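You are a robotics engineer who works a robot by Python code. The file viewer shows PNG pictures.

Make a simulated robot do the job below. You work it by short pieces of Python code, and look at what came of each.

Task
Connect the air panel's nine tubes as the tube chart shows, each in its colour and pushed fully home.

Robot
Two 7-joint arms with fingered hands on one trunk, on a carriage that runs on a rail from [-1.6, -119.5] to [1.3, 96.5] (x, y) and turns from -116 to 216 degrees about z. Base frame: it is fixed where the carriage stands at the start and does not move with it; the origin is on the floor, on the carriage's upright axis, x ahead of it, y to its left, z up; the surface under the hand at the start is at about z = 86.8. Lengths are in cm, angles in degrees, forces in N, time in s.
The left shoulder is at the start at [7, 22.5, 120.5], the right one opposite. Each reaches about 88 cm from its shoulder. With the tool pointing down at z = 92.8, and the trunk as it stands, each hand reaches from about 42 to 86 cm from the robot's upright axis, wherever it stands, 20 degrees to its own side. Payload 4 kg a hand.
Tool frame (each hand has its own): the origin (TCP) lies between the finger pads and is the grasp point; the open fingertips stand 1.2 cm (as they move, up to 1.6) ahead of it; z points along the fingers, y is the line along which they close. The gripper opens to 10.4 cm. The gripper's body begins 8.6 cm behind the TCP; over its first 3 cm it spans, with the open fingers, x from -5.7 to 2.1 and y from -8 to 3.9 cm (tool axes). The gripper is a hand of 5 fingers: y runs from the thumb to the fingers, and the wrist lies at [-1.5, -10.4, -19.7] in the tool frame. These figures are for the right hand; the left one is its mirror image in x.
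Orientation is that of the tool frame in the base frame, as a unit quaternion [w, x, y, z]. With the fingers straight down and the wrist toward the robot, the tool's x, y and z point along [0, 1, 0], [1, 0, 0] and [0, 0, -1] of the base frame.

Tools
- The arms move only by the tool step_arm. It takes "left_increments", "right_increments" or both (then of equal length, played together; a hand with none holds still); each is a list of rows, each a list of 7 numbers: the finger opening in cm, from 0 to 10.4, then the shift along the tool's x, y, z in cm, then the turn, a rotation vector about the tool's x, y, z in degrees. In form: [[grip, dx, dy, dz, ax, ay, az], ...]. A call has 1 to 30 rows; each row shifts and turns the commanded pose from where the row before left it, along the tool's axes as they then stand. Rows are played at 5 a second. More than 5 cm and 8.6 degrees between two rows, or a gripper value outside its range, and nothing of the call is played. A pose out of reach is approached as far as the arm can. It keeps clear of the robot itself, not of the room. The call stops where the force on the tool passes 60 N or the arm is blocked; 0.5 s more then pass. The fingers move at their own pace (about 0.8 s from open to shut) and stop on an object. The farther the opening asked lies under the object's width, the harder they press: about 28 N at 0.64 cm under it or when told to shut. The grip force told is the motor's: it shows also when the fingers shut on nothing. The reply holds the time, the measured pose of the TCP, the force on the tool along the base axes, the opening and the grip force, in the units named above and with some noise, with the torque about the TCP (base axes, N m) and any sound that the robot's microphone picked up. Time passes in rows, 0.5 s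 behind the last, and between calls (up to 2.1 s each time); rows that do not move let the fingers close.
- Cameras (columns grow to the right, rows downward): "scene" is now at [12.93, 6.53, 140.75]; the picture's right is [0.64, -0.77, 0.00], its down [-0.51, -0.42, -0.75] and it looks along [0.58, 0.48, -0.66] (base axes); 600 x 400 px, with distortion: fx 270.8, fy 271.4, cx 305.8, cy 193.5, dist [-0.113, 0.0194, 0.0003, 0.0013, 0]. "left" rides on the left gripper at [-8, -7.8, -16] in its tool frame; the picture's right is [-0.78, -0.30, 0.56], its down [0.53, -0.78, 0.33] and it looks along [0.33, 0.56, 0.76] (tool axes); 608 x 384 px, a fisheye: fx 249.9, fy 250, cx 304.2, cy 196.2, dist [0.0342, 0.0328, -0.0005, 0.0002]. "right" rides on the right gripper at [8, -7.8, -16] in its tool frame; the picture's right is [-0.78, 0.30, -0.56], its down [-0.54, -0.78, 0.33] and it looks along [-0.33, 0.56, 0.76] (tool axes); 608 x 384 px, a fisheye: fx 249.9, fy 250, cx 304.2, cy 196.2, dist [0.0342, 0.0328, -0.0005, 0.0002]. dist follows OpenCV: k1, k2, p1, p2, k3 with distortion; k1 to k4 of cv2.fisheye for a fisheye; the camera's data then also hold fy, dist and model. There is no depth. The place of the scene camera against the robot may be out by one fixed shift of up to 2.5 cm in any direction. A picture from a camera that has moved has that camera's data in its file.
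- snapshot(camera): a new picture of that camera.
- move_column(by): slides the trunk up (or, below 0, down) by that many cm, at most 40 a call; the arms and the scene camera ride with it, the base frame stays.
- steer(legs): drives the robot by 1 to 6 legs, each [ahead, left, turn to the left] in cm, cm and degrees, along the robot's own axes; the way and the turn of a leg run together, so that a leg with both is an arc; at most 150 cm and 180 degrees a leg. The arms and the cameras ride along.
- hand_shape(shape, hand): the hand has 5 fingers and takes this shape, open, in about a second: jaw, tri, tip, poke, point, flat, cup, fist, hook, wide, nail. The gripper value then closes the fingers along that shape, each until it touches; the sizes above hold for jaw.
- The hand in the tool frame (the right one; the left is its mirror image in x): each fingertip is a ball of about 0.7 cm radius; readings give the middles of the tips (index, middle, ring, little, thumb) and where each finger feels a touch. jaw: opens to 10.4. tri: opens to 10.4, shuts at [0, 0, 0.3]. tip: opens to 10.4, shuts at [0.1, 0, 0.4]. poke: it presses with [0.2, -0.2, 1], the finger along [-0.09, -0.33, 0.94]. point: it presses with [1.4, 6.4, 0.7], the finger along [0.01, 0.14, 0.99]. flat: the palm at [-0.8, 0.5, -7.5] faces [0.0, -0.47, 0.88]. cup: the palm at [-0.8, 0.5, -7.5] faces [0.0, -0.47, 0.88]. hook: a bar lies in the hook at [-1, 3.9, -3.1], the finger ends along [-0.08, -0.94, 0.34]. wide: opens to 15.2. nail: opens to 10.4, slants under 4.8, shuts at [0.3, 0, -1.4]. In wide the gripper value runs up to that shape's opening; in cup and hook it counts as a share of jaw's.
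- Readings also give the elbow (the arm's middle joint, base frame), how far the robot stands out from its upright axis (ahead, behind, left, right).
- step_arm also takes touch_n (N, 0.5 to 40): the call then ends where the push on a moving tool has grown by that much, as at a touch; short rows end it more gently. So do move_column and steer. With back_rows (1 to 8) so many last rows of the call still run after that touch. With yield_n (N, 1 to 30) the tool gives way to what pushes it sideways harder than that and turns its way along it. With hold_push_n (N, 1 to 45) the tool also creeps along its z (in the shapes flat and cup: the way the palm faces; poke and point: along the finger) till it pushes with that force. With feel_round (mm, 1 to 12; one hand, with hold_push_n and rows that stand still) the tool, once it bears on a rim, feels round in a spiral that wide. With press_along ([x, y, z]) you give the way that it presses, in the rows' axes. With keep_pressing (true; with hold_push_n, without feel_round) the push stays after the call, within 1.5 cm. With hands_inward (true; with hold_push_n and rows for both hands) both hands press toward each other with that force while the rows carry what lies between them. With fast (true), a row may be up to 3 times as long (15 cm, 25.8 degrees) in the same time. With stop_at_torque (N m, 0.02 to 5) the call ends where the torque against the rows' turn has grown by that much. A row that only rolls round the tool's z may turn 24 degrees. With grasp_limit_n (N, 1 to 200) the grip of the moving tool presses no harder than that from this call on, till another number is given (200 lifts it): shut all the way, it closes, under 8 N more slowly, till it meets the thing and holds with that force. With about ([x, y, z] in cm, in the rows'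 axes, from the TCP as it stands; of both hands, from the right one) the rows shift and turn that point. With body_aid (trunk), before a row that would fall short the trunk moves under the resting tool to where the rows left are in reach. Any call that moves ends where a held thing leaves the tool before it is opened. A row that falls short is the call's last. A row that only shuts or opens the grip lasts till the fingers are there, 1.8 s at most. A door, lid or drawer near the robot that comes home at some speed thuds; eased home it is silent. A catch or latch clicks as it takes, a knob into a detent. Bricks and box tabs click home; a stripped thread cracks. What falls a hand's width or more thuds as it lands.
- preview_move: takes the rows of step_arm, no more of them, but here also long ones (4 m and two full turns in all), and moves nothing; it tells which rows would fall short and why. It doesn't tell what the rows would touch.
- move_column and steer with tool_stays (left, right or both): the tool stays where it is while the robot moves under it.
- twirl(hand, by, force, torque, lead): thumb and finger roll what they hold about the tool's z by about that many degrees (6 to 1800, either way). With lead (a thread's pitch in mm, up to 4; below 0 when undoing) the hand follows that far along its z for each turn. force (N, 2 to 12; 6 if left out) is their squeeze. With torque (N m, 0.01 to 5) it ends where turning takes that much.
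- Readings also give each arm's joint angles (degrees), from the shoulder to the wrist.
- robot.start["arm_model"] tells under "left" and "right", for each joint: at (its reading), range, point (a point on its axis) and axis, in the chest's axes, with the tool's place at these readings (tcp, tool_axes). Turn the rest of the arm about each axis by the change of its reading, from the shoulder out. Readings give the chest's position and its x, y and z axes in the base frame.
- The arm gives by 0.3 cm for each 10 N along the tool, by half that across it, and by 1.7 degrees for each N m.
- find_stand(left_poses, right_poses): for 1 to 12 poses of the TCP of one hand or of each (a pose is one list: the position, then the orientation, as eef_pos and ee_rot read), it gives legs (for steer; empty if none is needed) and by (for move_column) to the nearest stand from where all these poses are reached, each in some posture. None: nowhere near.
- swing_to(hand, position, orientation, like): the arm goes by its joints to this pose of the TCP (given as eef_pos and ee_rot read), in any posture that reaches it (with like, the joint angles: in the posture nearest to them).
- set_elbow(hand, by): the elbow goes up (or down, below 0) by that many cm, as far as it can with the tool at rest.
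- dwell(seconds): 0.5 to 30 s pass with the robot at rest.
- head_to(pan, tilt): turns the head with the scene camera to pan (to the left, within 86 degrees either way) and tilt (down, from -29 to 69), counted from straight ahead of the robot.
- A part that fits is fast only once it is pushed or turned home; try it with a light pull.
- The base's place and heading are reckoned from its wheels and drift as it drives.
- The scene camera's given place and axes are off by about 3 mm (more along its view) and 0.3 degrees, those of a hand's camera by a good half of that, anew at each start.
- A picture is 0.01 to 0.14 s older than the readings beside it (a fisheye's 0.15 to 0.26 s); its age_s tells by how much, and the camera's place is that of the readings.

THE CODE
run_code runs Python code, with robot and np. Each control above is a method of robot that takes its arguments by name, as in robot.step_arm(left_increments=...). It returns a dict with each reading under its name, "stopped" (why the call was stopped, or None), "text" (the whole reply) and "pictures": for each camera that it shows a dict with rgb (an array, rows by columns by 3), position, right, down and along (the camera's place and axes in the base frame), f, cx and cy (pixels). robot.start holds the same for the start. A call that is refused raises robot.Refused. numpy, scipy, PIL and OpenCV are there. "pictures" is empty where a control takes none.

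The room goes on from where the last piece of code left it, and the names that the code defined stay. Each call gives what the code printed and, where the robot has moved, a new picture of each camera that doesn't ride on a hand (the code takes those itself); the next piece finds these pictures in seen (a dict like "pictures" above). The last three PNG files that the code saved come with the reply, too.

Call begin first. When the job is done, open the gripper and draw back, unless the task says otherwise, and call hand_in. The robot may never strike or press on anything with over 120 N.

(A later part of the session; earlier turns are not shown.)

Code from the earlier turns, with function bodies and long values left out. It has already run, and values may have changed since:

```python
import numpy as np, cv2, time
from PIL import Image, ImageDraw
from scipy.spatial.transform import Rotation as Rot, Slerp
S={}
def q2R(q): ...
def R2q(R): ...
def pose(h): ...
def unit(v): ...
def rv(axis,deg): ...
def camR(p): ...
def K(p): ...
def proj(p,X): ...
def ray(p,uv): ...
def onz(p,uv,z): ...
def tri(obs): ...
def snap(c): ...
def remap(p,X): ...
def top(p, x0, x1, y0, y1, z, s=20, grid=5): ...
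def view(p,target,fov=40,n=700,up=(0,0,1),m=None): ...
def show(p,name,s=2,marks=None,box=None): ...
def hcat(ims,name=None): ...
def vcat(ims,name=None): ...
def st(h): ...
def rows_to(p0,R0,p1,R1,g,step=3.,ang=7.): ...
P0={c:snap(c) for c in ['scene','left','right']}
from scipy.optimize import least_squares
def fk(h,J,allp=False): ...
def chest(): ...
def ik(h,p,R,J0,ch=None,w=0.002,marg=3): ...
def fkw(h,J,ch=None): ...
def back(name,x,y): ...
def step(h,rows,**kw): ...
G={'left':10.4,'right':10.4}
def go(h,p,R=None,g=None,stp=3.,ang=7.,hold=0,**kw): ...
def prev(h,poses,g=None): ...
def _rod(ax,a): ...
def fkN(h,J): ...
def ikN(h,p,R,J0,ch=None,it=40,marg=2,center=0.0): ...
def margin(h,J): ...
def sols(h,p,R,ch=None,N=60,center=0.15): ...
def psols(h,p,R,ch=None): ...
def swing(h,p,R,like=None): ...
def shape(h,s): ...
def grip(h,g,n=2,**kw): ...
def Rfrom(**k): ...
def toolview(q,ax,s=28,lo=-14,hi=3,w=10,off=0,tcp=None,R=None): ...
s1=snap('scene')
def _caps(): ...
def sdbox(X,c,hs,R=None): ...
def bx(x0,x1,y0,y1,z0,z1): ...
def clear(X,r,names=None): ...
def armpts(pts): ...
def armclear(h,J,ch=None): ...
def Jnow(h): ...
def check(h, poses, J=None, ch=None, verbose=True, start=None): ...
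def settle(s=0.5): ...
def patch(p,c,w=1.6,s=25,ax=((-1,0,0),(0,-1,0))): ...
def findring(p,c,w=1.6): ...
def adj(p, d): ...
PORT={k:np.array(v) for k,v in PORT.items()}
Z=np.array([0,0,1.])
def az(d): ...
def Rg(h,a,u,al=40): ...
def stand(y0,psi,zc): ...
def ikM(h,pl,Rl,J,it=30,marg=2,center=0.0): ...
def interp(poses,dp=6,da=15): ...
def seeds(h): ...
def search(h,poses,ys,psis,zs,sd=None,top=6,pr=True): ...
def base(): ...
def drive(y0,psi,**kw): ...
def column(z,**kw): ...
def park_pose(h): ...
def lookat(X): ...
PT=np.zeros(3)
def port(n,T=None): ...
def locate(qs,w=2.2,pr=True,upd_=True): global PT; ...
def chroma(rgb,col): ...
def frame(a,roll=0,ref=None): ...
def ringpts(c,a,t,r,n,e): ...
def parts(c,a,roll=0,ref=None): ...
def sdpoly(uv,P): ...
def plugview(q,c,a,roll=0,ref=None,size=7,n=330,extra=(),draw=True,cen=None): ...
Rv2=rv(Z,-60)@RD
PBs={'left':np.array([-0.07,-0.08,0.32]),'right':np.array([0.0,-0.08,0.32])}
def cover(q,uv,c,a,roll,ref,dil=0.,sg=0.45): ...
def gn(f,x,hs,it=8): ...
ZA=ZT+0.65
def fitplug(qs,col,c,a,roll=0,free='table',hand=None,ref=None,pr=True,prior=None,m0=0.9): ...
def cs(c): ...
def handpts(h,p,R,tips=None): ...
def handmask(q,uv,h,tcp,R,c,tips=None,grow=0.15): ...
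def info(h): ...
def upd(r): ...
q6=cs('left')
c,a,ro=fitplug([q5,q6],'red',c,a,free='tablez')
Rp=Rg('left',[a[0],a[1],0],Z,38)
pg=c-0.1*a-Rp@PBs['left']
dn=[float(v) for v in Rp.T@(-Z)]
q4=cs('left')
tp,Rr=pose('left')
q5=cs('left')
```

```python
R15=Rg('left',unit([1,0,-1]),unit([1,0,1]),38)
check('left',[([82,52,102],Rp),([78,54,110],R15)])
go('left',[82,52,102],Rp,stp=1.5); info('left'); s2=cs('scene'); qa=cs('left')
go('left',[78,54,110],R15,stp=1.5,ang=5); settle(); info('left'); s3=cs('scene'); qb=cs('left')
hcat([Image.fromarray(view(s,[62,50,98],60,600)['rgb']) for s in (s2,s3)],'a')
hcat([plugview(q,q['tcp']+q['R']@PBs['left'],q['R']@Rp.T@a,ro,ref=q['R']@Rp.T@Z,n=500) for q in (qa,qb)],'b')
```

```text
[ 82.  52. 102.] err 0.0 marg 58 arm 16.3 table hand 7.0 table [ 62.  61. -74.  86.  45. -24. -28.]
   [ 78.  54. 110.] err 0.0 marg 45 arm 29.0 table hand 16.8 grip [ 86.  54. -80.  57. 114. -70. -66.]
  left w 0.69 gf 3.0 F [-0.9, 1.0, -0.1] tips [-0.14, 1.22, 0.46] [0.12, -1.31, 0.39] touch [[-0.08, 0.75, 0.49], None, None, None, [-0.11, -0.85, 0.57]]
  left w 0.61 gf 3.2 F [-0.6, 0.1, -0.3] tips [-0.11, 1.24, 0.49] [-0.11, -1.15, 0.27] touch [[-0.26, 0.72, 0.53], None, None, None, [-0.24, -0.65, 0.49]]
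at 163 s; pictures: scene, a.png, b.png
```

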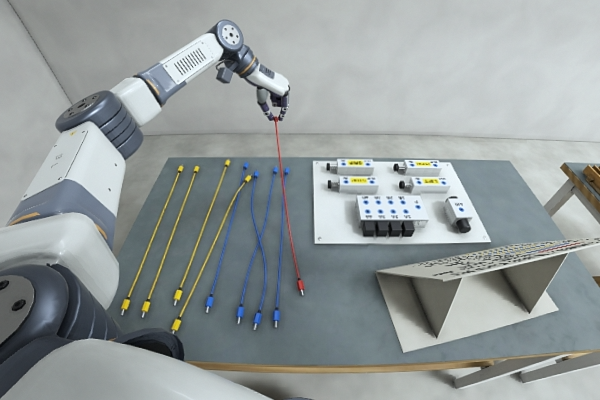

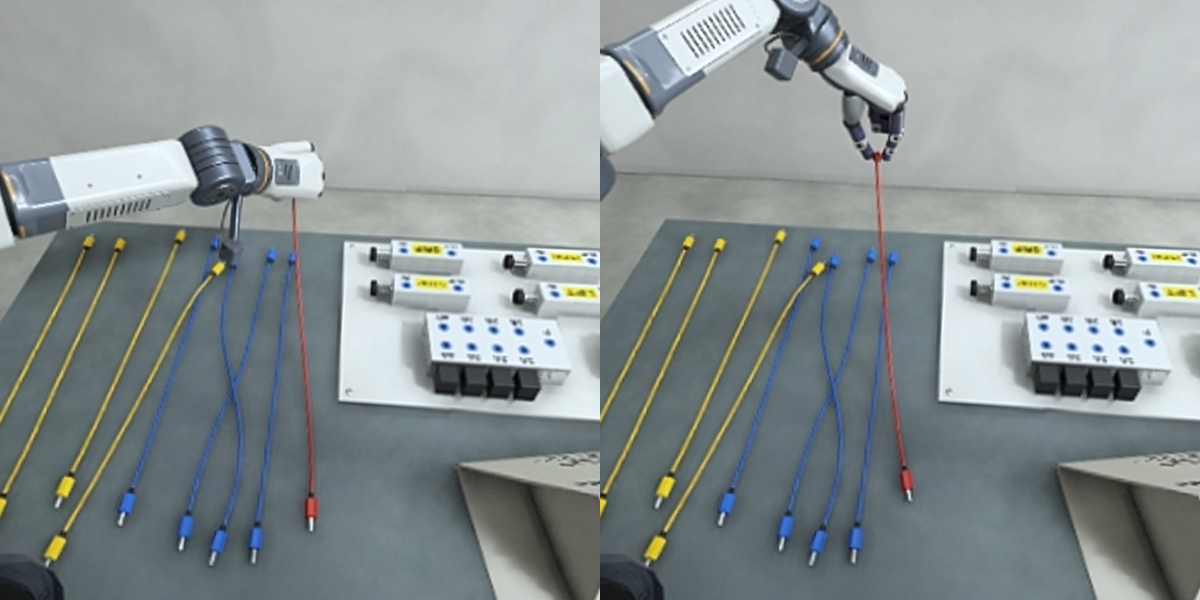

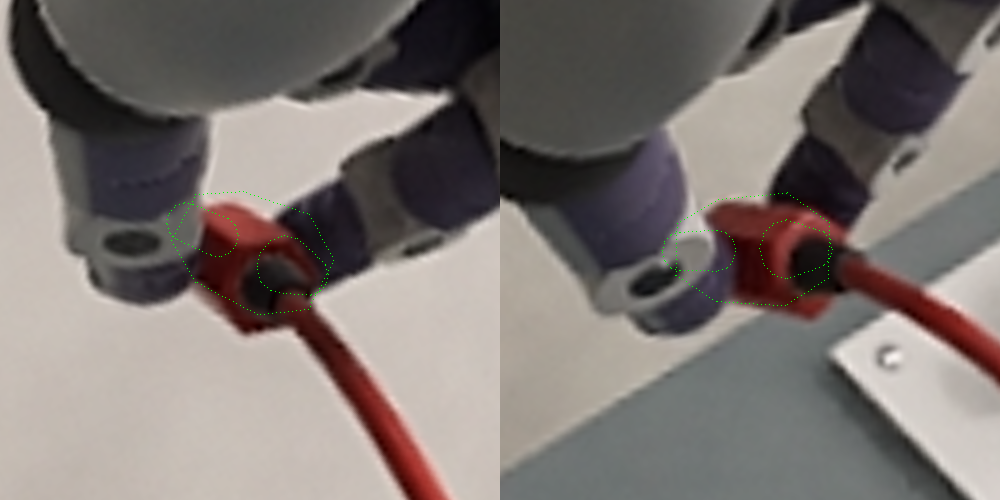

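```python
qq=[]
for f in (12,20,28):
    step('left',[[0.0,0,0,0,0,0,0]]*3,grasp_limit_n=f); info('left'); qq.append(cs('left'))
    if S['stopped']: break
hcat([plugview(q,q['tcp']+q['R']@PBs['left'],q['R']@Rp.T@a,ro,ref=q['R']@Rp.T@Z,n=450) for q in qq],'b')
def camlook(h,target,frm,roll):
    # tool pose that puts the camera of hand h at frm, with target in the free part of the picture
    sg=1 if h=='left' else -1
    cp=np.array([-8*sg,-7.8,-16]); al=unit([.33*sg,.56,.76]); ri=unit([-.78,-.30*sg,.56*sg]); ri=unit(ri-al*(ri@al))
    w=unit(al+0.42*sg*ri); d=unit(np.array(target,float)-frm)
    R0=Rot.align_vectors([d],[w])[0].as_matrix()
    # roll 0: tool z as far down as possible
    best=min(np.arange(0,360,2),key=lambda t:(rv(d,t)@R0)[2,2]); R=rv(d,best+roll)@R0
    return np.array(frm,float)-R@cp,R
tp=pose('left')[0]
for frm in ([62,35,118],[60,40,125],[66,34,112]):
  for roll in (-90,-60,-30,0,30,60,90):
    p_,R_=camlook('right',tp,frm,roll); o=sols('right',p_,R_,N=30)
    dmin=np.linalg.norm(handpts('right',p_,R_)[:,None]-handpts('left',*pose('left'))[None],axis=2).min()
    if o: print(frm,roll,np.round(p_),round(dmin),np.round(o[0][0]),round(o[0][1]),armclear('right',o[0][0]))
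```

```text
SOUND: heard: thud
STOP stopped in row 1 (left hand): the held thing left the tool; the commanded pose is now the measured one
  left w 0.0 gf 12.1 F [-0.1, 1.1, 0.3] tips [-0.17, 0.27, 0.43] [0.15, -0.61, 0.27] touch None
  left w 0.0 gf 19.9 F [0.5, 0.3, -0.6] tips [-0.24, 0.17, 0.48] [0.41, -0.43, 0.21] touch None
  left w 0.0 gf 27.7 F [-0.5, -0.1, 0.3] tips [-0.5, -1.09, -0.31] [0.57, 0.62, -0.28] touch None
[62, 35, 118] 90 [ 72.  46. 105.] 10 [ 62. -12. -68.  40. 102. -19.  32.] 11 (-3.8348723336677226, 'chart')
[60, 40, 125] 30 [ 75.  42. 112.] 8 [ 80. -12. -81.  40.  94. -22.   7.] 11 (5.4418552846618375, 'chart')
[60, 40, 125] 60 [ 72.  43. 110.] 9 [  80.   -6.  -90.   56. -121.   23. -101.] 17 (4.632123967229201, 'chart')
[60, 40, 125] 90 [ 69.  46. 109.] 10 [  78.   -5.  -90.   66. -134.   34.  -58.] 18 (3.7700268438636444, 'chart')
at 168 s; pictures: scene, b.png
```

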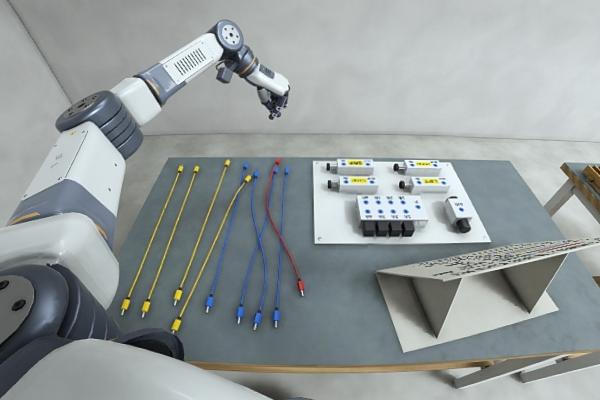

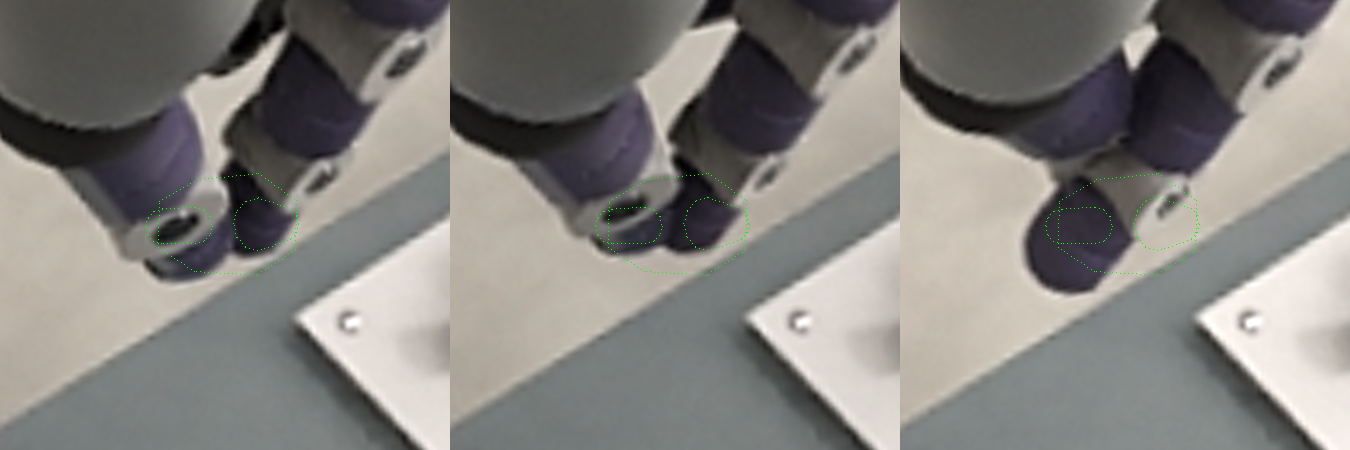

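```python
lib12=r'''
CMD={'left':None,'right':None}
def settle(s=0.5): upd(robot.dwell(seconds=s))
def cmdpose(h):
    if CMD[h] is None: return pose(h)
    p,R=CMD[h]; pm,Rm=pose(h)
    if np.linalg.norm(p-pm)>1.2 or Rot.from_matrix(R.T@Rm).magnitude()>0.06: return pm,Rm
    return p,R
class Stop(Exception): pass
def go(h,p,R=None,g=None,stp=3.,ang=7.,hold=0,soft=False,**kw):
    p0,R0=cmdpose(h); p=np.array(p,float)
    if R is None:R=R0
    if g is not None: G[h]=g
    rows=rows_to(p0,R0,p,R,G[h],stp,ang)+[[G[h],0,0,0,0,0,0]]*hold
    r=step(h,rows,**kw); CMD[h]=None if r['stopped'] else (p,R)
    p1,R1=pose(h); e=np.linalg.norm(p1-p); ea=np.degrees(Rot.from_matrix(R1.T@R).magnitude())
    if not r['stopped'] and (e>0.6 or ea>2.5):
        print('  off by',np.round(p1-p,2),round(ea,1),S[h+'_joint angles']); CMD[h]=None
        if not soft and (e>2 or ea>8): raise Stop('fell short')
    if r['stopped'] and not soft: raise Stop(r['stopped'])
    return r
def fine(h,p,R=None,tol=0.06,n=3,**kw):
    # corrects the rest against the measured pose
    if R is None:R=cmdpose(h)[1]
    for i in range(n):
        p1,R1=pose(h)
        if np.linalg.norm(p1-p)<tol and np.degrees(Rot.from_matrix(R1.T@R).magnitude())<0.5: break
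        CMD[h]=None; go(h,p,R,hold=2,**kw)
    CMD[h]=(np.array(p,float),R)
_swing,_drive,_column=swing,drive,column
def reset():
    settle(); CMD['left']=CMD['right']=None
def swing(h,p,R,like=None): r=_swing(h,p,R,like); CMD[h]=None; settle(); return r
def drive(*a,**k): _drive(*a,**k); reset()
def column(*a,**k): _column(*a,**k); reset()
def blobs(q,col,x0,x1,y0,y1,z=None,s=8):
    z=ZA if z is None else z
    im=np.array(top(q,x0,x1,y0,y1,z,s,0)); m=(chroma(im,col)>0.5).astype(np.uint8)
    dt=cv2.distanceTransform(m,cv2.DIST_L2,5); n,lab,stt,cen=cv2.connectedComponentsWithStats((dt>0.52*s).astype(np.uint8)); out=[]
    for i in range(1,n):
        c=np.array([x1-cen[i][1]/s,y1-cen[i][0]/s,z]); best=None
        ch=np.clip(chroma(im,col),0,1)
        for t in range(0,360,3):
            P=c-np.linspace(2.2,4,8)[:,None]*az(t); u=np.clip(((y1-P[:,1])*s).astype(int),0,ch.shape[1]-1); v=np.clip(((x1-P[:,0])*s).astype(int),0,ch.shape[0]-1)
            sc=ch[v,u].mean()
            if best is None or sc>best[0]: best=(sc,t)
        out.append((c,best[1],int(stt[i,4])))
    return out
'''
open('lib12.py','w').write(lib12); exec(lib12)
grip('left',2.4,2,grasp_limit_n=6); reset()
go('left',[84,58,98],Rv2); settle(); q6=cs('left'); s2=cs('scene')
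print(blobs(q6,'red',70,92,44,70)); 
hcat([top(q6,70,92,44,70,ZA,s=22),top(s2,30,92,40,95,ZA,s=9)],'a')
```

```text
[(array([87.58, 55.33, 86.65]), 345, 55)]
at 172 s; pictures: scene, a.png
```

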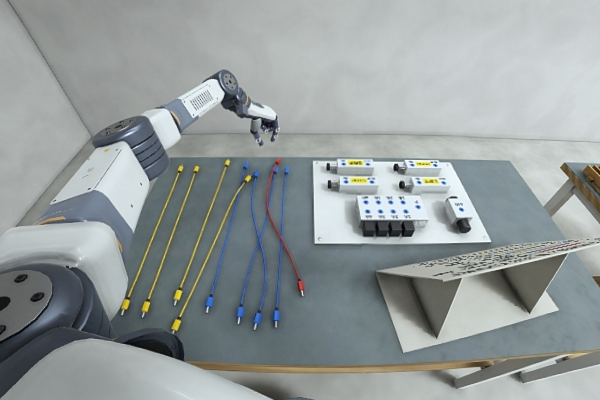

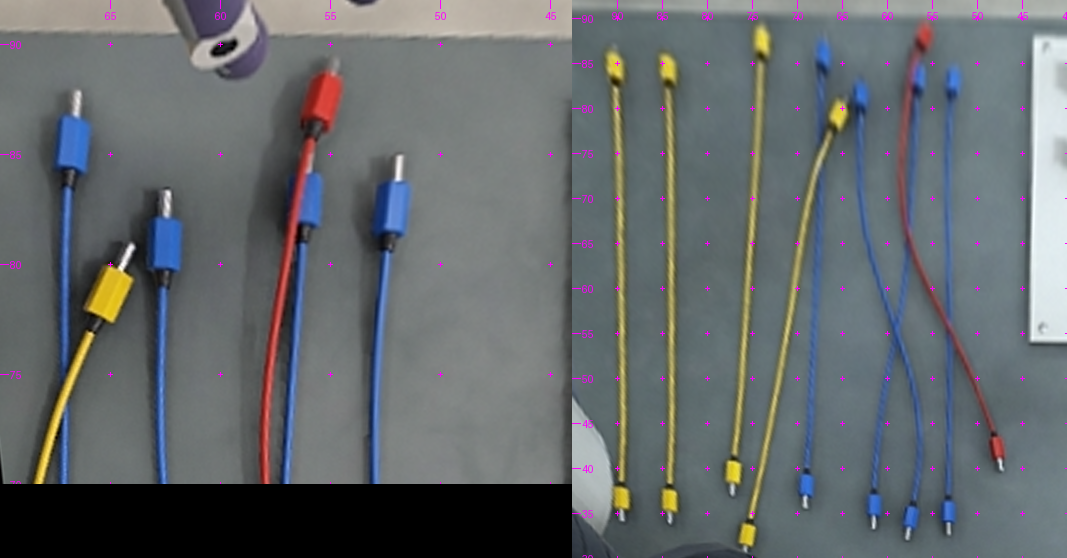

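```python
c,t_,_=blobs(q6,'red',70,92,44,70)[0]; a=az(t_)
Rp=Rg('left',a,Z,38); pg=c-Rp@PBs['left']
o=check('left',[(pg+[0,0,8],Rp),(pg+[0,0,3.5],Rp),(pg+[0,0,.3],Rp)])
go('left',pg+[0,0,8],Rp); go('left',pg+[0,0,3.8],Rp); settle(); q7=cs('left')
c,a,ro=fitplug([q6,q7],'red',c+[-.2,0,.4],a,free='all')
hcat([plugview(q,c,a,ro,n=450) for q in (q6,q7)],'a')
```

```text
[87.4 55.3 94.9] err 0.0 marg 37 arm 17.2 table hand 7.9 table [  51.   47.  -48.   46.  121.  -42. -135.]
   [87.4 55.3 90.4] err 0.0 marg 27 arm 12.7 table hand 3.4 table [  49.   42.  -45.   36.  123.  -43. -145.]
   [87.4 55.3 87.2] err 0.0 marg 18 arm 9.5 table hand 0.2 table [  50.   36.  -43.   25.  125.  -46. -154.]
plug [87.26 55.45 86.82] a [ 0.94 -0.29 -0.19] az -17.0 el -10.9 roll 9 rms 0.115 dil [ 0.27 -0.06]
at 176 s; pictures: scene, a.png
```

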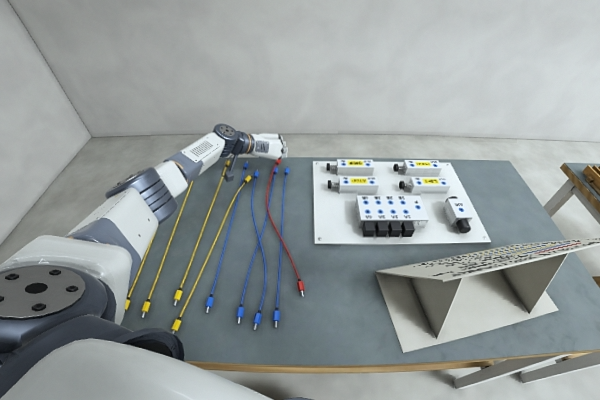

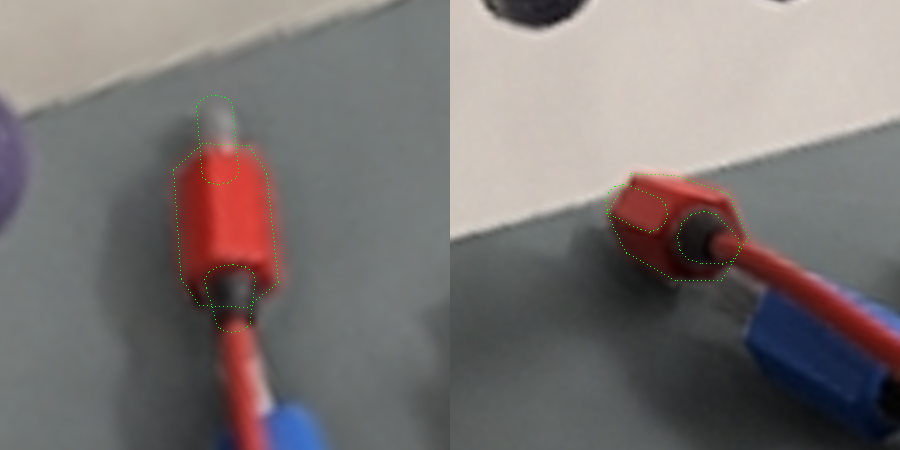

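```python
def hold_rows(h,n=3,**kw):
    r=step(h,[[G[h],0,0,0,0,0,0]]*n,**kw); return r
def pick(h,c,a,back=0.15,f=6,al=38,op=2.4):
    Rp=Rg(h,[a[0],a[1],0],Z,al); pg=c-back*unit(a)-Rp@PBs[h]; pg[2]=max(pg[2]-0.1,86.9)
    go(h,pg+[0,0,1.7],Rp,g=op,hold=2); fine(h,pg+[0,0,1.7],Rp)
    go(h,pg,Rp,stp=0.2,hold=2,touch_n=4,soft=True); st(h); info(h)
    G[h]=0.0
    if pg[2]<87.0: hold_rows(h,4,grasp_limit_n=f,hold_push_n=3,press_along=[float(v) for v in Rp.T@(-Z)])
    else: hold_rows(h,4,grasp_limit_n=f)
    CMD[h]=None; info(h); tp=pose(h)[0]
    go(h,tp+[0,0,3],Rp,stp=0.6,hold=2); info(h)
    return Rp
Rp=pick('left',c,a,0.25)
q5=cs('left'); plugview(q5,q5['tcp']+q5['R']@PBs['left'],a,ro,n=450).save('a.png')
for ph in (-90,-120):
    R2=Rg('right',-Z,az(ph),20); print(ph); search('right',[([52,45,112],R2),([52,50,100],R2),([52,60,100],R2),([50,45,125],R2)],[49,56,64],range(-30,31,15),(130,138),top=5)
search('left',[([80,58,100],Rp),([55,60,142],Rp)],[49,56,64],range(-30,31,15),(130,138),top=5);
```

```text
left t 181.5 pos [86.82, 55.72, 87.02] q [0.064, 0.889, -0.132, 0.434] F [0.2, -0.6, 1.0] w 2.43 gf 0.0 J [50.2, 36.6, -42.5, 24.4, 126.3, -48.4, -156.2] stop None
  left w 2.43 gf 0.0 F [0.2, -0.6, 1.0] tips [0.03, 1.94, 0.39] [0.04, -2.0, 0.33] touch [[-0.33, 2.12, 1.24], None, None, None, [-0.28, -2.3, 1.23]]
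  left w 0.98 gf 6.1 F [1.0, -1.2, 2.5] tips [-0.14, 1.11, 0.35] [-0.01, -1.24, 0.32] touch [[-0.17, 0.81, 0.7], None, None, None, [0.13, -0.79, 0.17]]
  left w 0.63 gf 2.7 F [-0.7, -1.4, -0.2] tips [-0.2, 1.11, 0.48] [-0.07, -1.41, 0.28] touch [[-0.17, 0.6, 0.46], None, None, None, [0.08, -0.8, 0.3]]
-90
   (64, -30, 138) marg 23 clr 6.2 [  87.   22.  -99.   97. -115.   42. -116.] [  96.   25.  -89.  103. -103.   55. -120.]
   (64, -30, 138) marg 25 clr 5.0 [ 80.  22. -90.  97.  62. -49.  59.] [ 87.  24. -78. 103.  72. -64.  58.]
   (64, -30, 130) marg 25 clr 4.8 [  94.   22.  -95.   99. -106.   49. -120.] [ 103.   24.  -84.   99.  -93.   61. -123.]
   (64, -30, 130) marg 25 clr 4.5 [ 93.  23. -94.  99.  74. -49.  60.] [101.  24. -81.  99.  85. -63.  56.]
   (64, -30, 138) marg 25 clr 4.6 [ 77.  22. -87.  97.  61. -51.  57.] [ 85.  23. -75. 103.  71. -66.  57.]
-120
   (49, 0, 130) marg 22 clr 10.3 [ 104.   29. -104.  122. -125.   85.  -45.] [ 116.   30.  -92.  121. -106.   92.  -53.]
   (49, 0, 130) marg 21 clr 9.6 [ 101.   29. -102.  122. -126.   87.  -47.] [ 114.   30.  -90.  121. -107.   94.  -54.]
   (56, -15, 130) marg 19 clr 7.4 [ 100.   23. -101.  115. -126.   77.  -59.] [ 111.   25.  -89.  115. -109.   85.  -67.]
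   (56, -15, 130) marg 20 clr 6.6 [  98.   24.  -98.  115. -127.   79.  -60.] [ 109.   25.  -87.  115. -110.   87.  -67.]
   (56, 0, 130) marg 16 clr 8.0 [  99.   43. -100.  128. -128.   84.  -54.] [ 113.   43.  -88.  126. -108.   93.  -62.]
   (49, 0, 130) marg 36 clr 22.3 [  63.   15.  -51.   38.  104.  -51. -132.] [ 94.  45. -48. 103. 102. -72. -61.]
   (49, 0, 130) marg 36 clr 22.3 [  63.   15.  -49.   38.  102.  -52. -132.] [ 92.  43. -45. 103. 100. -75. -61.]
   (49, 0, 130) marg 36 clr 22.3 [ 65.  17. -59.  38. -68.  48.  47.] [102.  49. -60. 103. -72.  65. 117.]
   (49, 0, 130) marg 36 clr 22.3 [ 66.  17. -62.  38. -65.  48.  46.] [104.  50. -63. 103. -70.  64. 116.]
   (56, 0, 130) marg 33 clr 22.3 [ 67.  10. -62.  37. -70.  43.  51.] [106.  41. -65. 102. -77.  61. 125.]
at 185 s; pictures: scene, a.png
```

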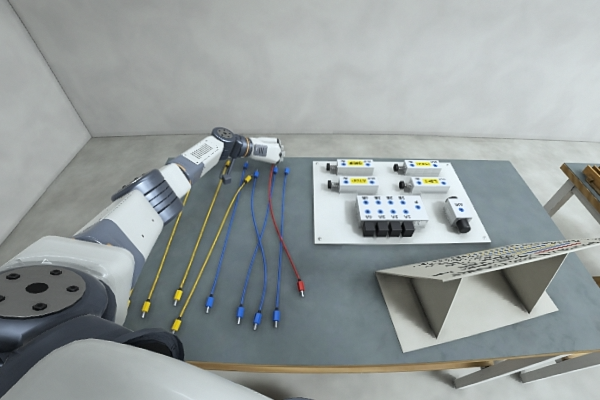

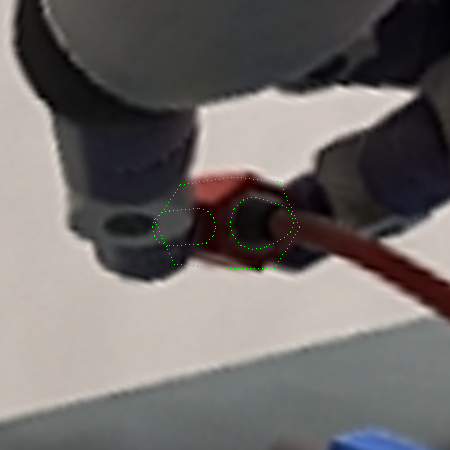

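```python
Rh=Rg('left',az(-17),Z,38)
wp=[([82,55,100],Rh),([72,54,118],Rh),([62,54,132],Rh),([58,55,142],Rh)]
check('left',wp)
ss=[]
for p_,R_ in wp:
    go('left',p_,R_,stp=1.5); info('left'); ss.append(cs('scene'))
settle(2); ss.append(cs('scene'))
hcat([show(s,None,1.3,box=(170,0,400,400)) for s in ss],'a')
```

```text
[ 82.  55. 100.] err 0.0 marg 39 arm 17.3 table hand 7.9 table [  47.   60.  -50.   71.  116.  -36. -119.]
   [ 72.  54. 118.] err 0.0 marg 40 arm 25.9 table hand 16.6 table [ 61.  79. -53. 104. 100. -40. -80.]
   [ 62.  54. 132.] err 0.0 marg 26 arm 34.7 table hand 32.8 stop [ 77.  82. -44. 118.  99. -59. -59.]
   [ 58.  55. 142.] err 0.0 marg 28 arm 36.7 table hand 43.2 chart [ 91.  73. -37. 113. 101. -80. -52.]
  left w 0.79 gf 3.0 F [-0.2, -0.2, 0.0] tips [-0.2, 1.11, 0.48] [-0.07, -1.41, 0.28] touch [[-0.18, 0.6, 0.51], None, None, None, [0.02, -0.77, 0.31]]
  left w 0.79 gf 2.8 F [0.0, -0.4, 0.1] tips [-0.2, 1.11, 0.48] [-0.07, -1.41, 0.28] touch [[-0.11, 0.61, 0.48], None, None, None, [0.02, -0.73, 0.27]]
  left w 0.79 gf 3.0 F [0.2, -0.1, -0.8] tips [-0.2, 1.11, 0.48] [-0.07, -1.41, 0.28] touch [[-0.02, 0.59, 0.48], None, None, None, [0.0, -0.68, 0.29]]
  left w 0.79 gf 2.6 F [1.1, 0.1, 0.2] tips [-0.2, 1.11, 0.48] [-0.07, -1.41, 0.28] touch [[-0.11, 0.58, 0.49], None, None, None, [-0.02, -0.65, 0.3]]
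at 199 s; pictures: scene, a.png
```

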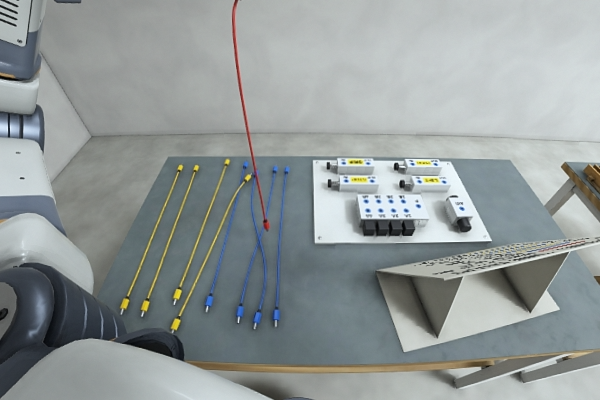

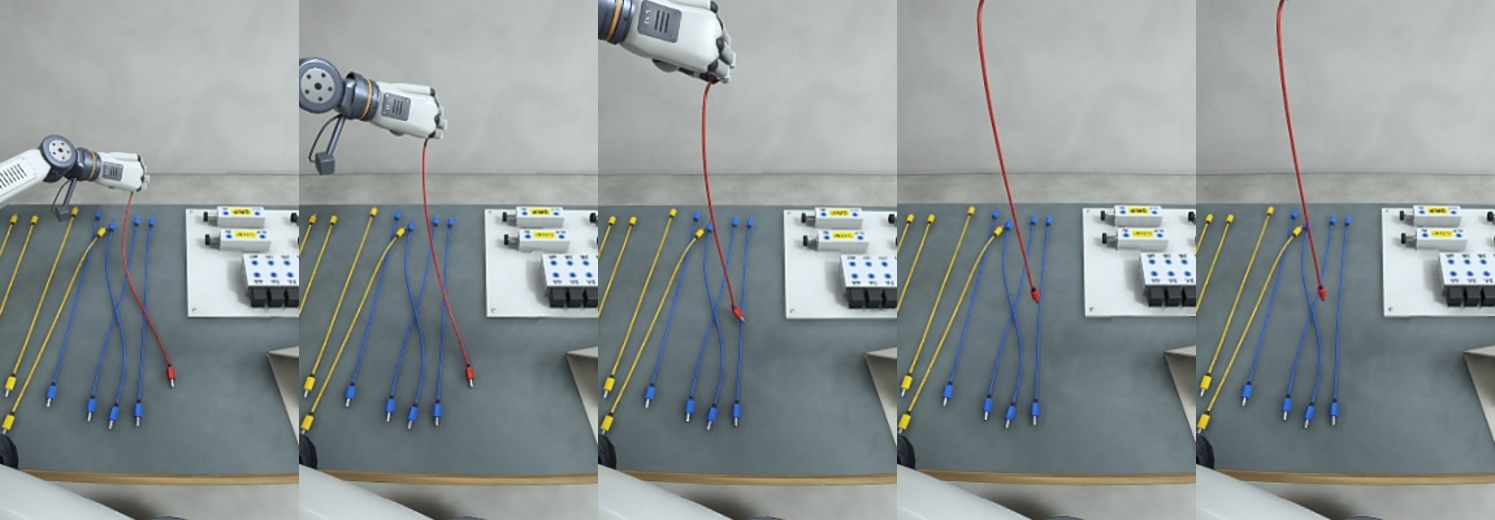

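```python
column(134); info('left')
shape('right','tri'); grip('right',4.0,3,grasp_limit_n=200); print(S['right_fingertips']); info('left')
s2=cs('scene'); d=onz(s2,(266,228),100); print(d, pose('left')[0])
AL=25
R2=Rg('right',-Z,az(-100),AL)
o=check('right',[([48,35,128],R2),([52,42,112],R2),([53,44,104],R2),([52,56,104],R2)])
```

```text
left w 0.79 gf 2.7 F [0.3, -0.6, 0.1] tips [-0.2, 1.11, 0.48] [-0.07, -1.41, 0.28] touch [[-0.08, 0.64, 0.58], None, None, None, [0.02, -0.73, 0.31]]
[[0.98, 2.69, 0.42], [-0.91, 2.62, 0.36], [-2.52, -0.68, -5.51], [-3.74, -0.81, -6.2], [0.02, -2.78, 0.34]]
  left w 0.76 gf 3.7 F [-0.4, 0.0, -1.6] tips [-0.05, 1.02, 0.43] [-0.07, -1.41, 0.28] touch [[-0.14, 0.49, 0.46], None, None, None, [0.05, -0.82, 0.29]]
[ 53.03  56.   100.  ] [ 58.16  54.81 147.26]
   [ 48.  35. 128.] err 0.0 marg 9 arm 25.4 chart hand 20.1 chart [ 100.   24.  -81.  110. -106.   66.  -97.]
   [ 52.  42. 112.] err 0.0 marg 34 arm 12.6 chart hand 15.4 chart [  86.   11.  -94.  102. -130.   58.  -86.]
   [ 53.  44. 104.] err 0.0 marg 25 arm 6.1 chart hand 11.1 chart [  78.    6.  -99.   95. -139.   53.  -84.]
   [ 52.  56. 104.] err 0.0 marg 12 arm 6.1 chart hand 13.6 chart [  75.  -11.  -98.   87. -143.   60.  -77.]
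at 208 s; pictures: scene
```

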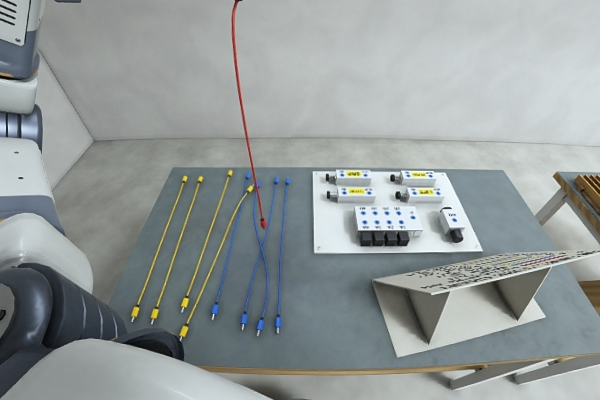

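```python
def sg(h,p,R=None,minc=2.0,**kw):
    # safe go: checks the model first, moves in pieces, and checks the real arm between them
    p=np.array(p,float); p0,R0=cmdpose(h); R=R0 if R is None else R
    seg=interp([(p0,R0),(p,R)],15,40)[1:]
    for pp,RR in seg:
        o=check(h,[(pp,RR)],verbose=False)[0]
        if o[2][0]<minc: print('ARM CLOSE',o[2],np.round(pp)); raise Stop('arm close')
        go(h,pp,RR,**kw)
    ac=armclear(h,Jnow(h)); print(' ',h,'at',np.round(pose(h)[0],1),'arm clr %.1f %s'%ac,'marg %.0f'%margin(h,Jnow(h)),np.round(Jnow(h)))
sg('right',[48,35,128],R2); sg('right',[56,42,110],R2); settle(); qa=cs('right'); 
sg('right',[50,45,105],R2); settle(); qb=cs('right'); s2=cs('scene'); info('left')
show(qa,'a'); show(qb,'b')
```

```text
right at [ 48.2  35.4 127.8] arm clr 25.2 chart marg 34 [ 100.   23.  -81.  110. -107.   66.  -97.]
  right at [ 56.2  42.2 109.8] arm clr 10.8 chart marg 30 [  83.    6.  -94.   91. -129.   54.  -92.]
  right at [ 49.8  45.2 105. ] arm clr 6.2 chart marg 21 [  77.    7.  -97.  102. -143.   59.  -80.]
  left w 0.74 gf 2.7 F [-0.6, 0.2, 1.1] tips [-0.12, 1.1, 0.48] [0.05, -1.34, 0.31] touch [[-0.09, 0.54, 0.39], None, None, None, [0.03, -0.67, 0.41]]
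at 222 s; pictures: scene, a.png, b.png
```

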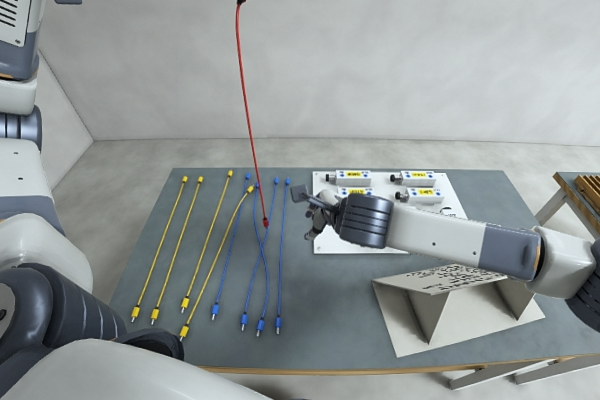

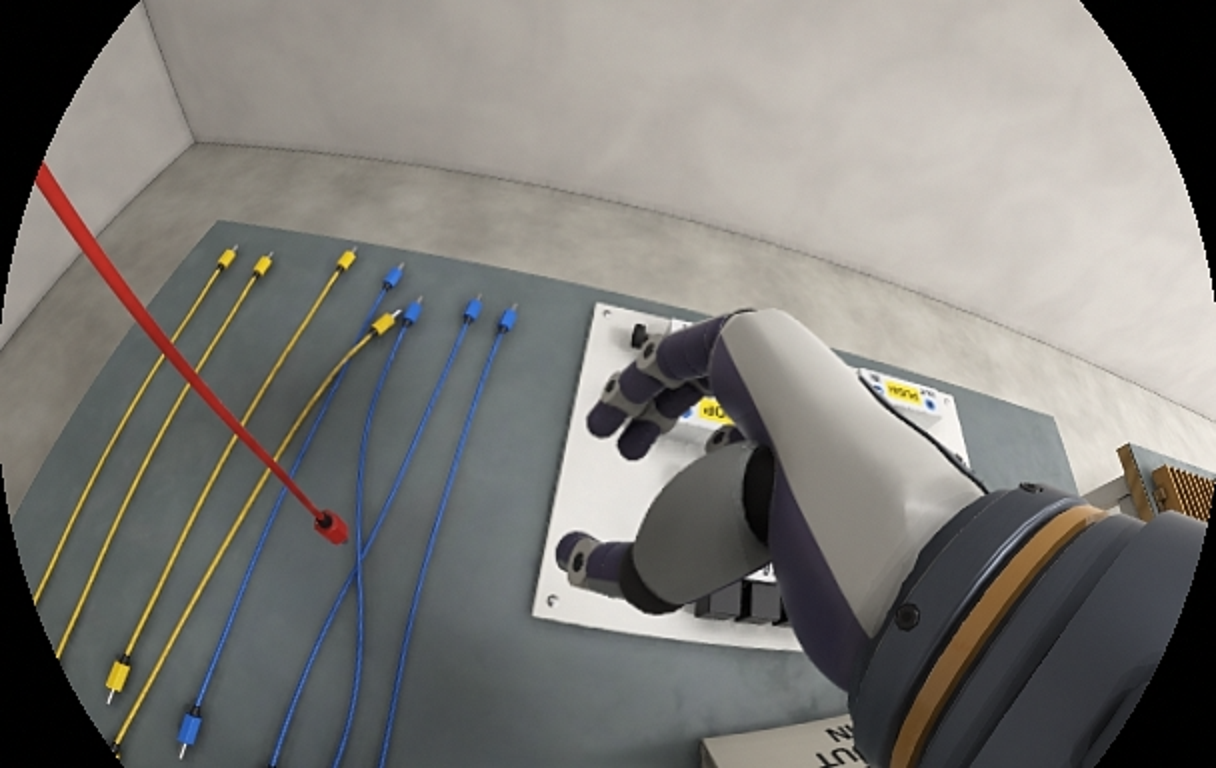

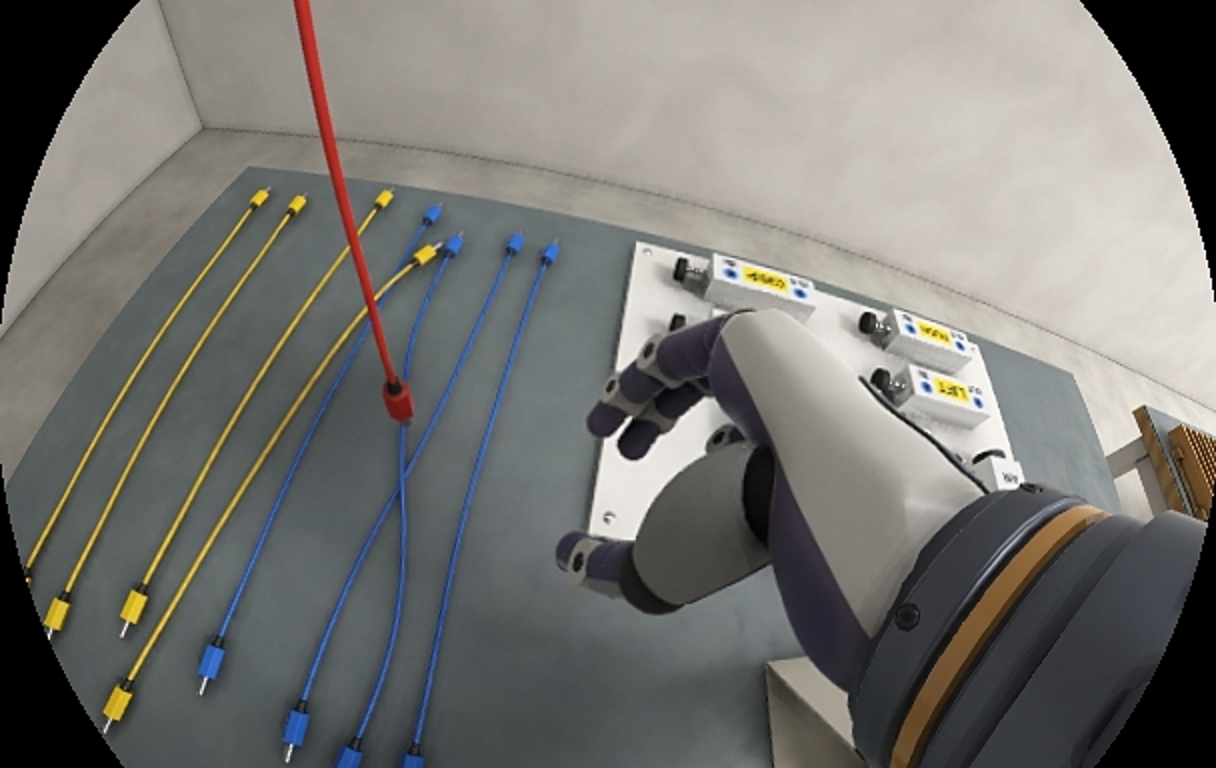

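```python
def cen(q,col,uv,r=14):
    u,v=int(uv[0]),int(uv[1]); ch=np.clip(chroma(q['rgb'],col),0,1); m=(ch>0.5).astype(np.uint8); dt=cv2.distanceTransform(m,cv2.DIST_L2,5)
    w=dt[max(v-r,0):v+r+1,max(u-r,0):u+r+1]; w=np.maximum(w-0.6*w.max(),0); yy,xx=np.mgrid[:w.shape[0],:w.shape[1]]
    return np.array([(xx*w).sum()/w.sum()+max(u-r,0),(yy*w).sum()/w.sum()+max(v-r,0)])
for i in range(6):
    settle(0.5); q=cs('right'); print(S['time'],cen(q,'red',(199,200)))
def findring2(p,c,w=1.4):
    uv=proj(p,c); H,W=p['rgb'].shape[:2]
    if not(8<uv[0]<W-8 and 8<uv[1]<H-8): return None
    im,X=patch(p,c,w); im=im.astype(np.float32); b=(im[...,2]-im[...,0])/(im.sum(-1)/3+20); b=b-np.median(b)
    if b.max()<0.25: return None
    wt=np.maximum(b-0.35*b.max(),0); Xc=(X*wt[...,None]).sum((0,1))/wt.sum(); return proj(p,Xc),Xc
sv=[(s1,np.zeros(3)),(P0['scene'],np.zeros(3)),(ss[0],PT),(s2,PT)]
ob=[(q,port(n,T),findring2(q,port(n,T))) for q,T in sv for n in PORT]; ob=[(q,X,f[0]) for q,X,f in ob if f and np.linalg.norm(f[1]-X)<0.9]
for q,T in sv: print(np.mean([onz(q,uv,X[2])-X for qq_,X,uv in ob if qq_ is q],0))
s=least_squares(lambda d:np.r_[np.concatenate([(proj(adj(q,d),X)-uv)/0.2 for q,X,uv in ob]),d/[1.5,1.5,1.5,.3,.3,.3]],np.zeros(6),loss='soft_l1'); print(len(ob),s.x,0.2*np.sqrt(np.mean(s.fun**2)))
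```

```text
223.0 [200.48 201.88]
223.9 [200.25 200.66]
224.9 [200.48 200.51]
225.8 [200.89 200.74]
226.7 [201.19 200.46]
227.7 [201.31 200.41]
[0.49 0.31 0.  ]
[0.04 0.04 0.  ]
[0.32 0.55 0.  ]
[0.29 0.55 0.  ]
62 [-1.08  0.02 -0.04 -0.16  0.94 -0.17] 0.5956664392098566
at 228 s; pictures: scene
```

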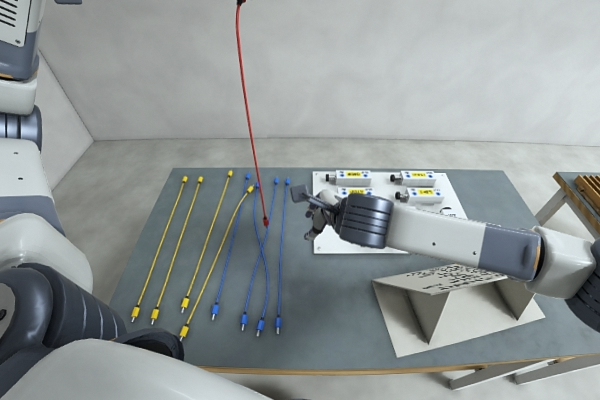

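```python
qb=cs('right')
sg('right',[55,52,111],R2); settle(); qa=cs('right')
X0,_=tri([(qb,cen(qb,'red',(200,200))),(s2,cen(s2,'red',(265,222),6))]); print(X0,_)
X0,_=tri([(qb,cen(qb,'red',(200,200))),(qa,cen(qa,'red',proj(qa,X0),25))]); print(X0,_)
c,a,ro=fitplug([qa,qb],'red',X0,-Z,free='all')
hcat([plugview(q,c,a,ro,n=400) for q in (qa,qb)]+[plugview(cs('scene'),c,a,ro,n=400,size=12)],'a')
```

```text
right at [ 54.9  52.2 111.1] arm clr 11.3 chart marg 16 [  83.   -7.  -92.   88. -133.   61.  -84.]
[55.25 56.35 99.08] [3.34, 1.49]
[54.8  55.88 99.45] [0.72, 0.67]
plug [ 54.67  55.85 100.25] a [ 0.01  0.01 -1.  ] az 31.1 el -89.1 roll 11 rms 0.162 dil [0.11 0.08]
at 233 s; pictures: scene, a.png
```

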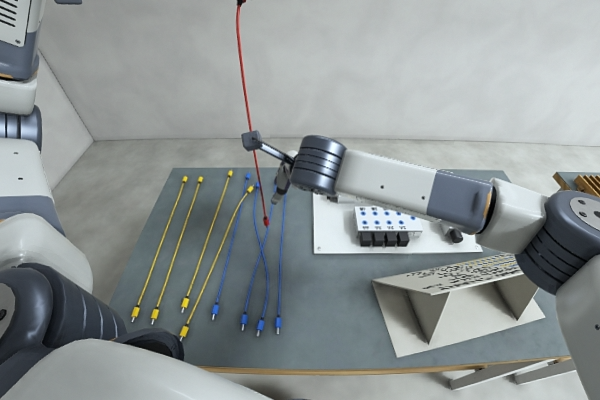

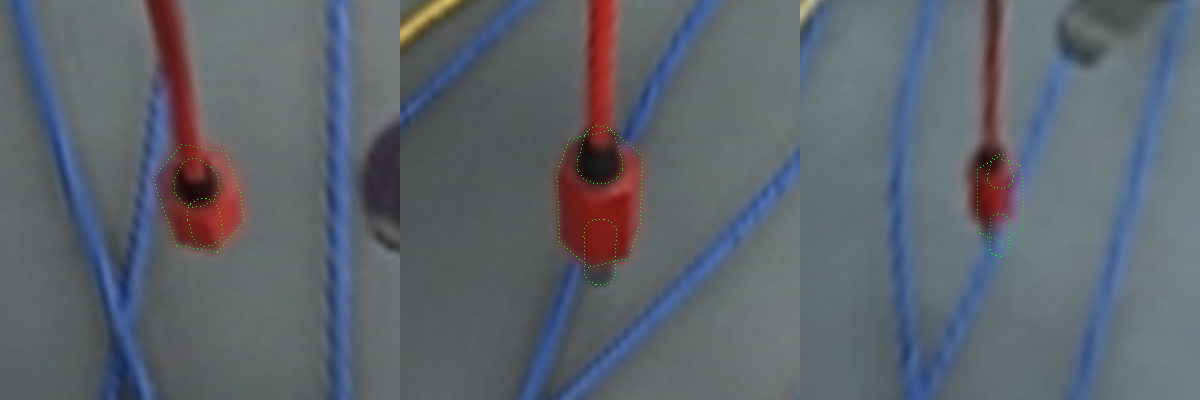

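```python
sg('right',[53,45,108],R2)
tl,Rl=cmdpose('left'); go('left',tl+[0,0,7],Rl,stp=1); settle(2); info('left')
c=c+[0,0,7]; u=az(-100)
PT3={'left':np.array([0,0.1,0.36]),'right':np.array([0,0.1,0.36])}
def gpose(h,c,R,back=0.4): return c+back*Z-R@PT3[h]
pgr=gpose('right',c,R2)
sg('right',pgr+12*u-4*Z,R2); settle(); qa=cs('right')
sg('right',pgr+4.5*u,R2); settle(); qb=cs('right')
c,a,ro=fitplug([qa,qb],'red',c,-Z,free='all')
hcat([plugview(q,c,a,ro,n=400) for q in (qa,qb)]+[plugview(cs('scene'),c,a,ro,n=400,size=12)],'a')
```

```text
right at [ 52.9  45.2 107.8] arm clr 9.0 chart marg 28 [  80.    5.  -95.   96. -136.   57.  -85.]
  left w 0.84 gf 3.3 F [0.0, -0.2, -1.1] tips [-0.12, 1.1, 0.48] [-0.09, -1.41, 0.32] touch [[-0.03, 0.5, 0.43], None, None, None, [-0.1, -0.71, 0.32]]
  right at [ 52.5  44.  103.9] arm clr 5.6 chart marg 23 [  76.    7.  -98.   96. -141.   54.  -84.]
  right at [ 53.6  51.4 107.8] arm clr 7.9 chart marg 18 [  77.   -4.  -92.   90. -139.   62.  -85.]
plug [ 55.06  55.78 106.97] a [ 0.01  0.01 -1.  ] az 45.4 el -89.5 roll 10 rms 0.118 dil [ 0.19 -0.39]
at 243 s; pictures: scene, a.png
```

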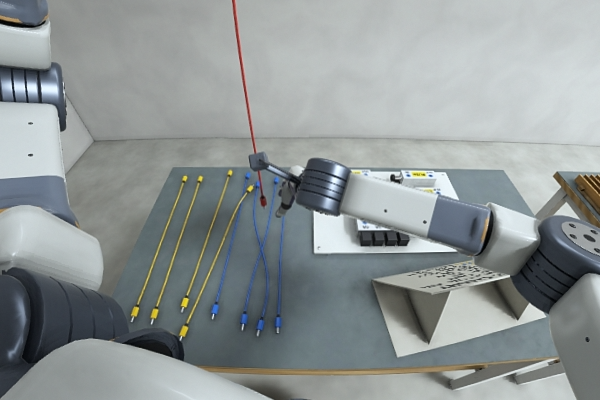

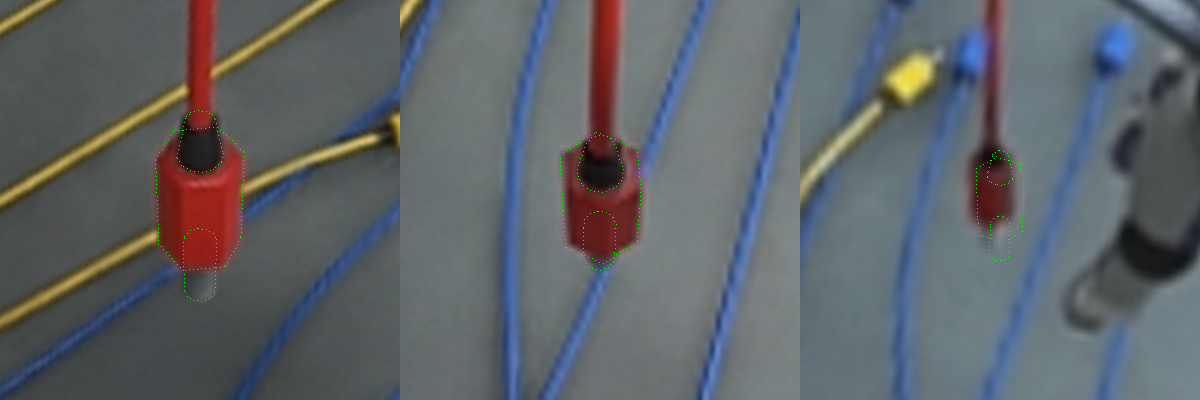

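```python
pgr=gpose('right',c,R2)
go('right',pgr,R2,stp=0.7,hold=2); fine('right',pgr,R2); info('right'); q1=cs('right')
grip('right',2.4,2,grasp_limit_n=6); q2=cs('right'); info('right')
G['right']=0.0; hold_rows('right',4,grasp_limit_n=6); info('right'); info('left'); q3=cs('right')
hcat([plugview(q,c,a,ro,n=450) for q in (q1,q2,q3)],'a')
```

```text
right w 3.9 gf 0.1 F [0.4, -0.1, 0.1] tips [0.98, 2.69, 0.42] [0.02, -2.78, 0.34] touch None
  right w 2.51 gf 0.1 F [-0.2, -0.3, 0.4] tips [0.92, 1.95, 0.43] [0.04, -1.9, 0.32] touch None
  right w 0.63 gf 5.4 F [0.2, 0.3, -0.5] tips [0.87, 0.85, 0.33] [-0.03, -1.16, 0.3] touch [[0.44, 0.6, 0.31], [-0.34, 0.62, 0.59], None, None, [-0.08, -0.65, 0.29]]
  left w 0.84 gf 2.9 F [0.8, 0.7, -0.1] tips [-0.12, 1.1, 0.48] [-0.09, -1.41, 0.32] touch [[-0.09, 0.48, 0.42], None, None, None, [-0.08, -0.73, 0.35]]
at 252 s; pictures: scene, a.png
```

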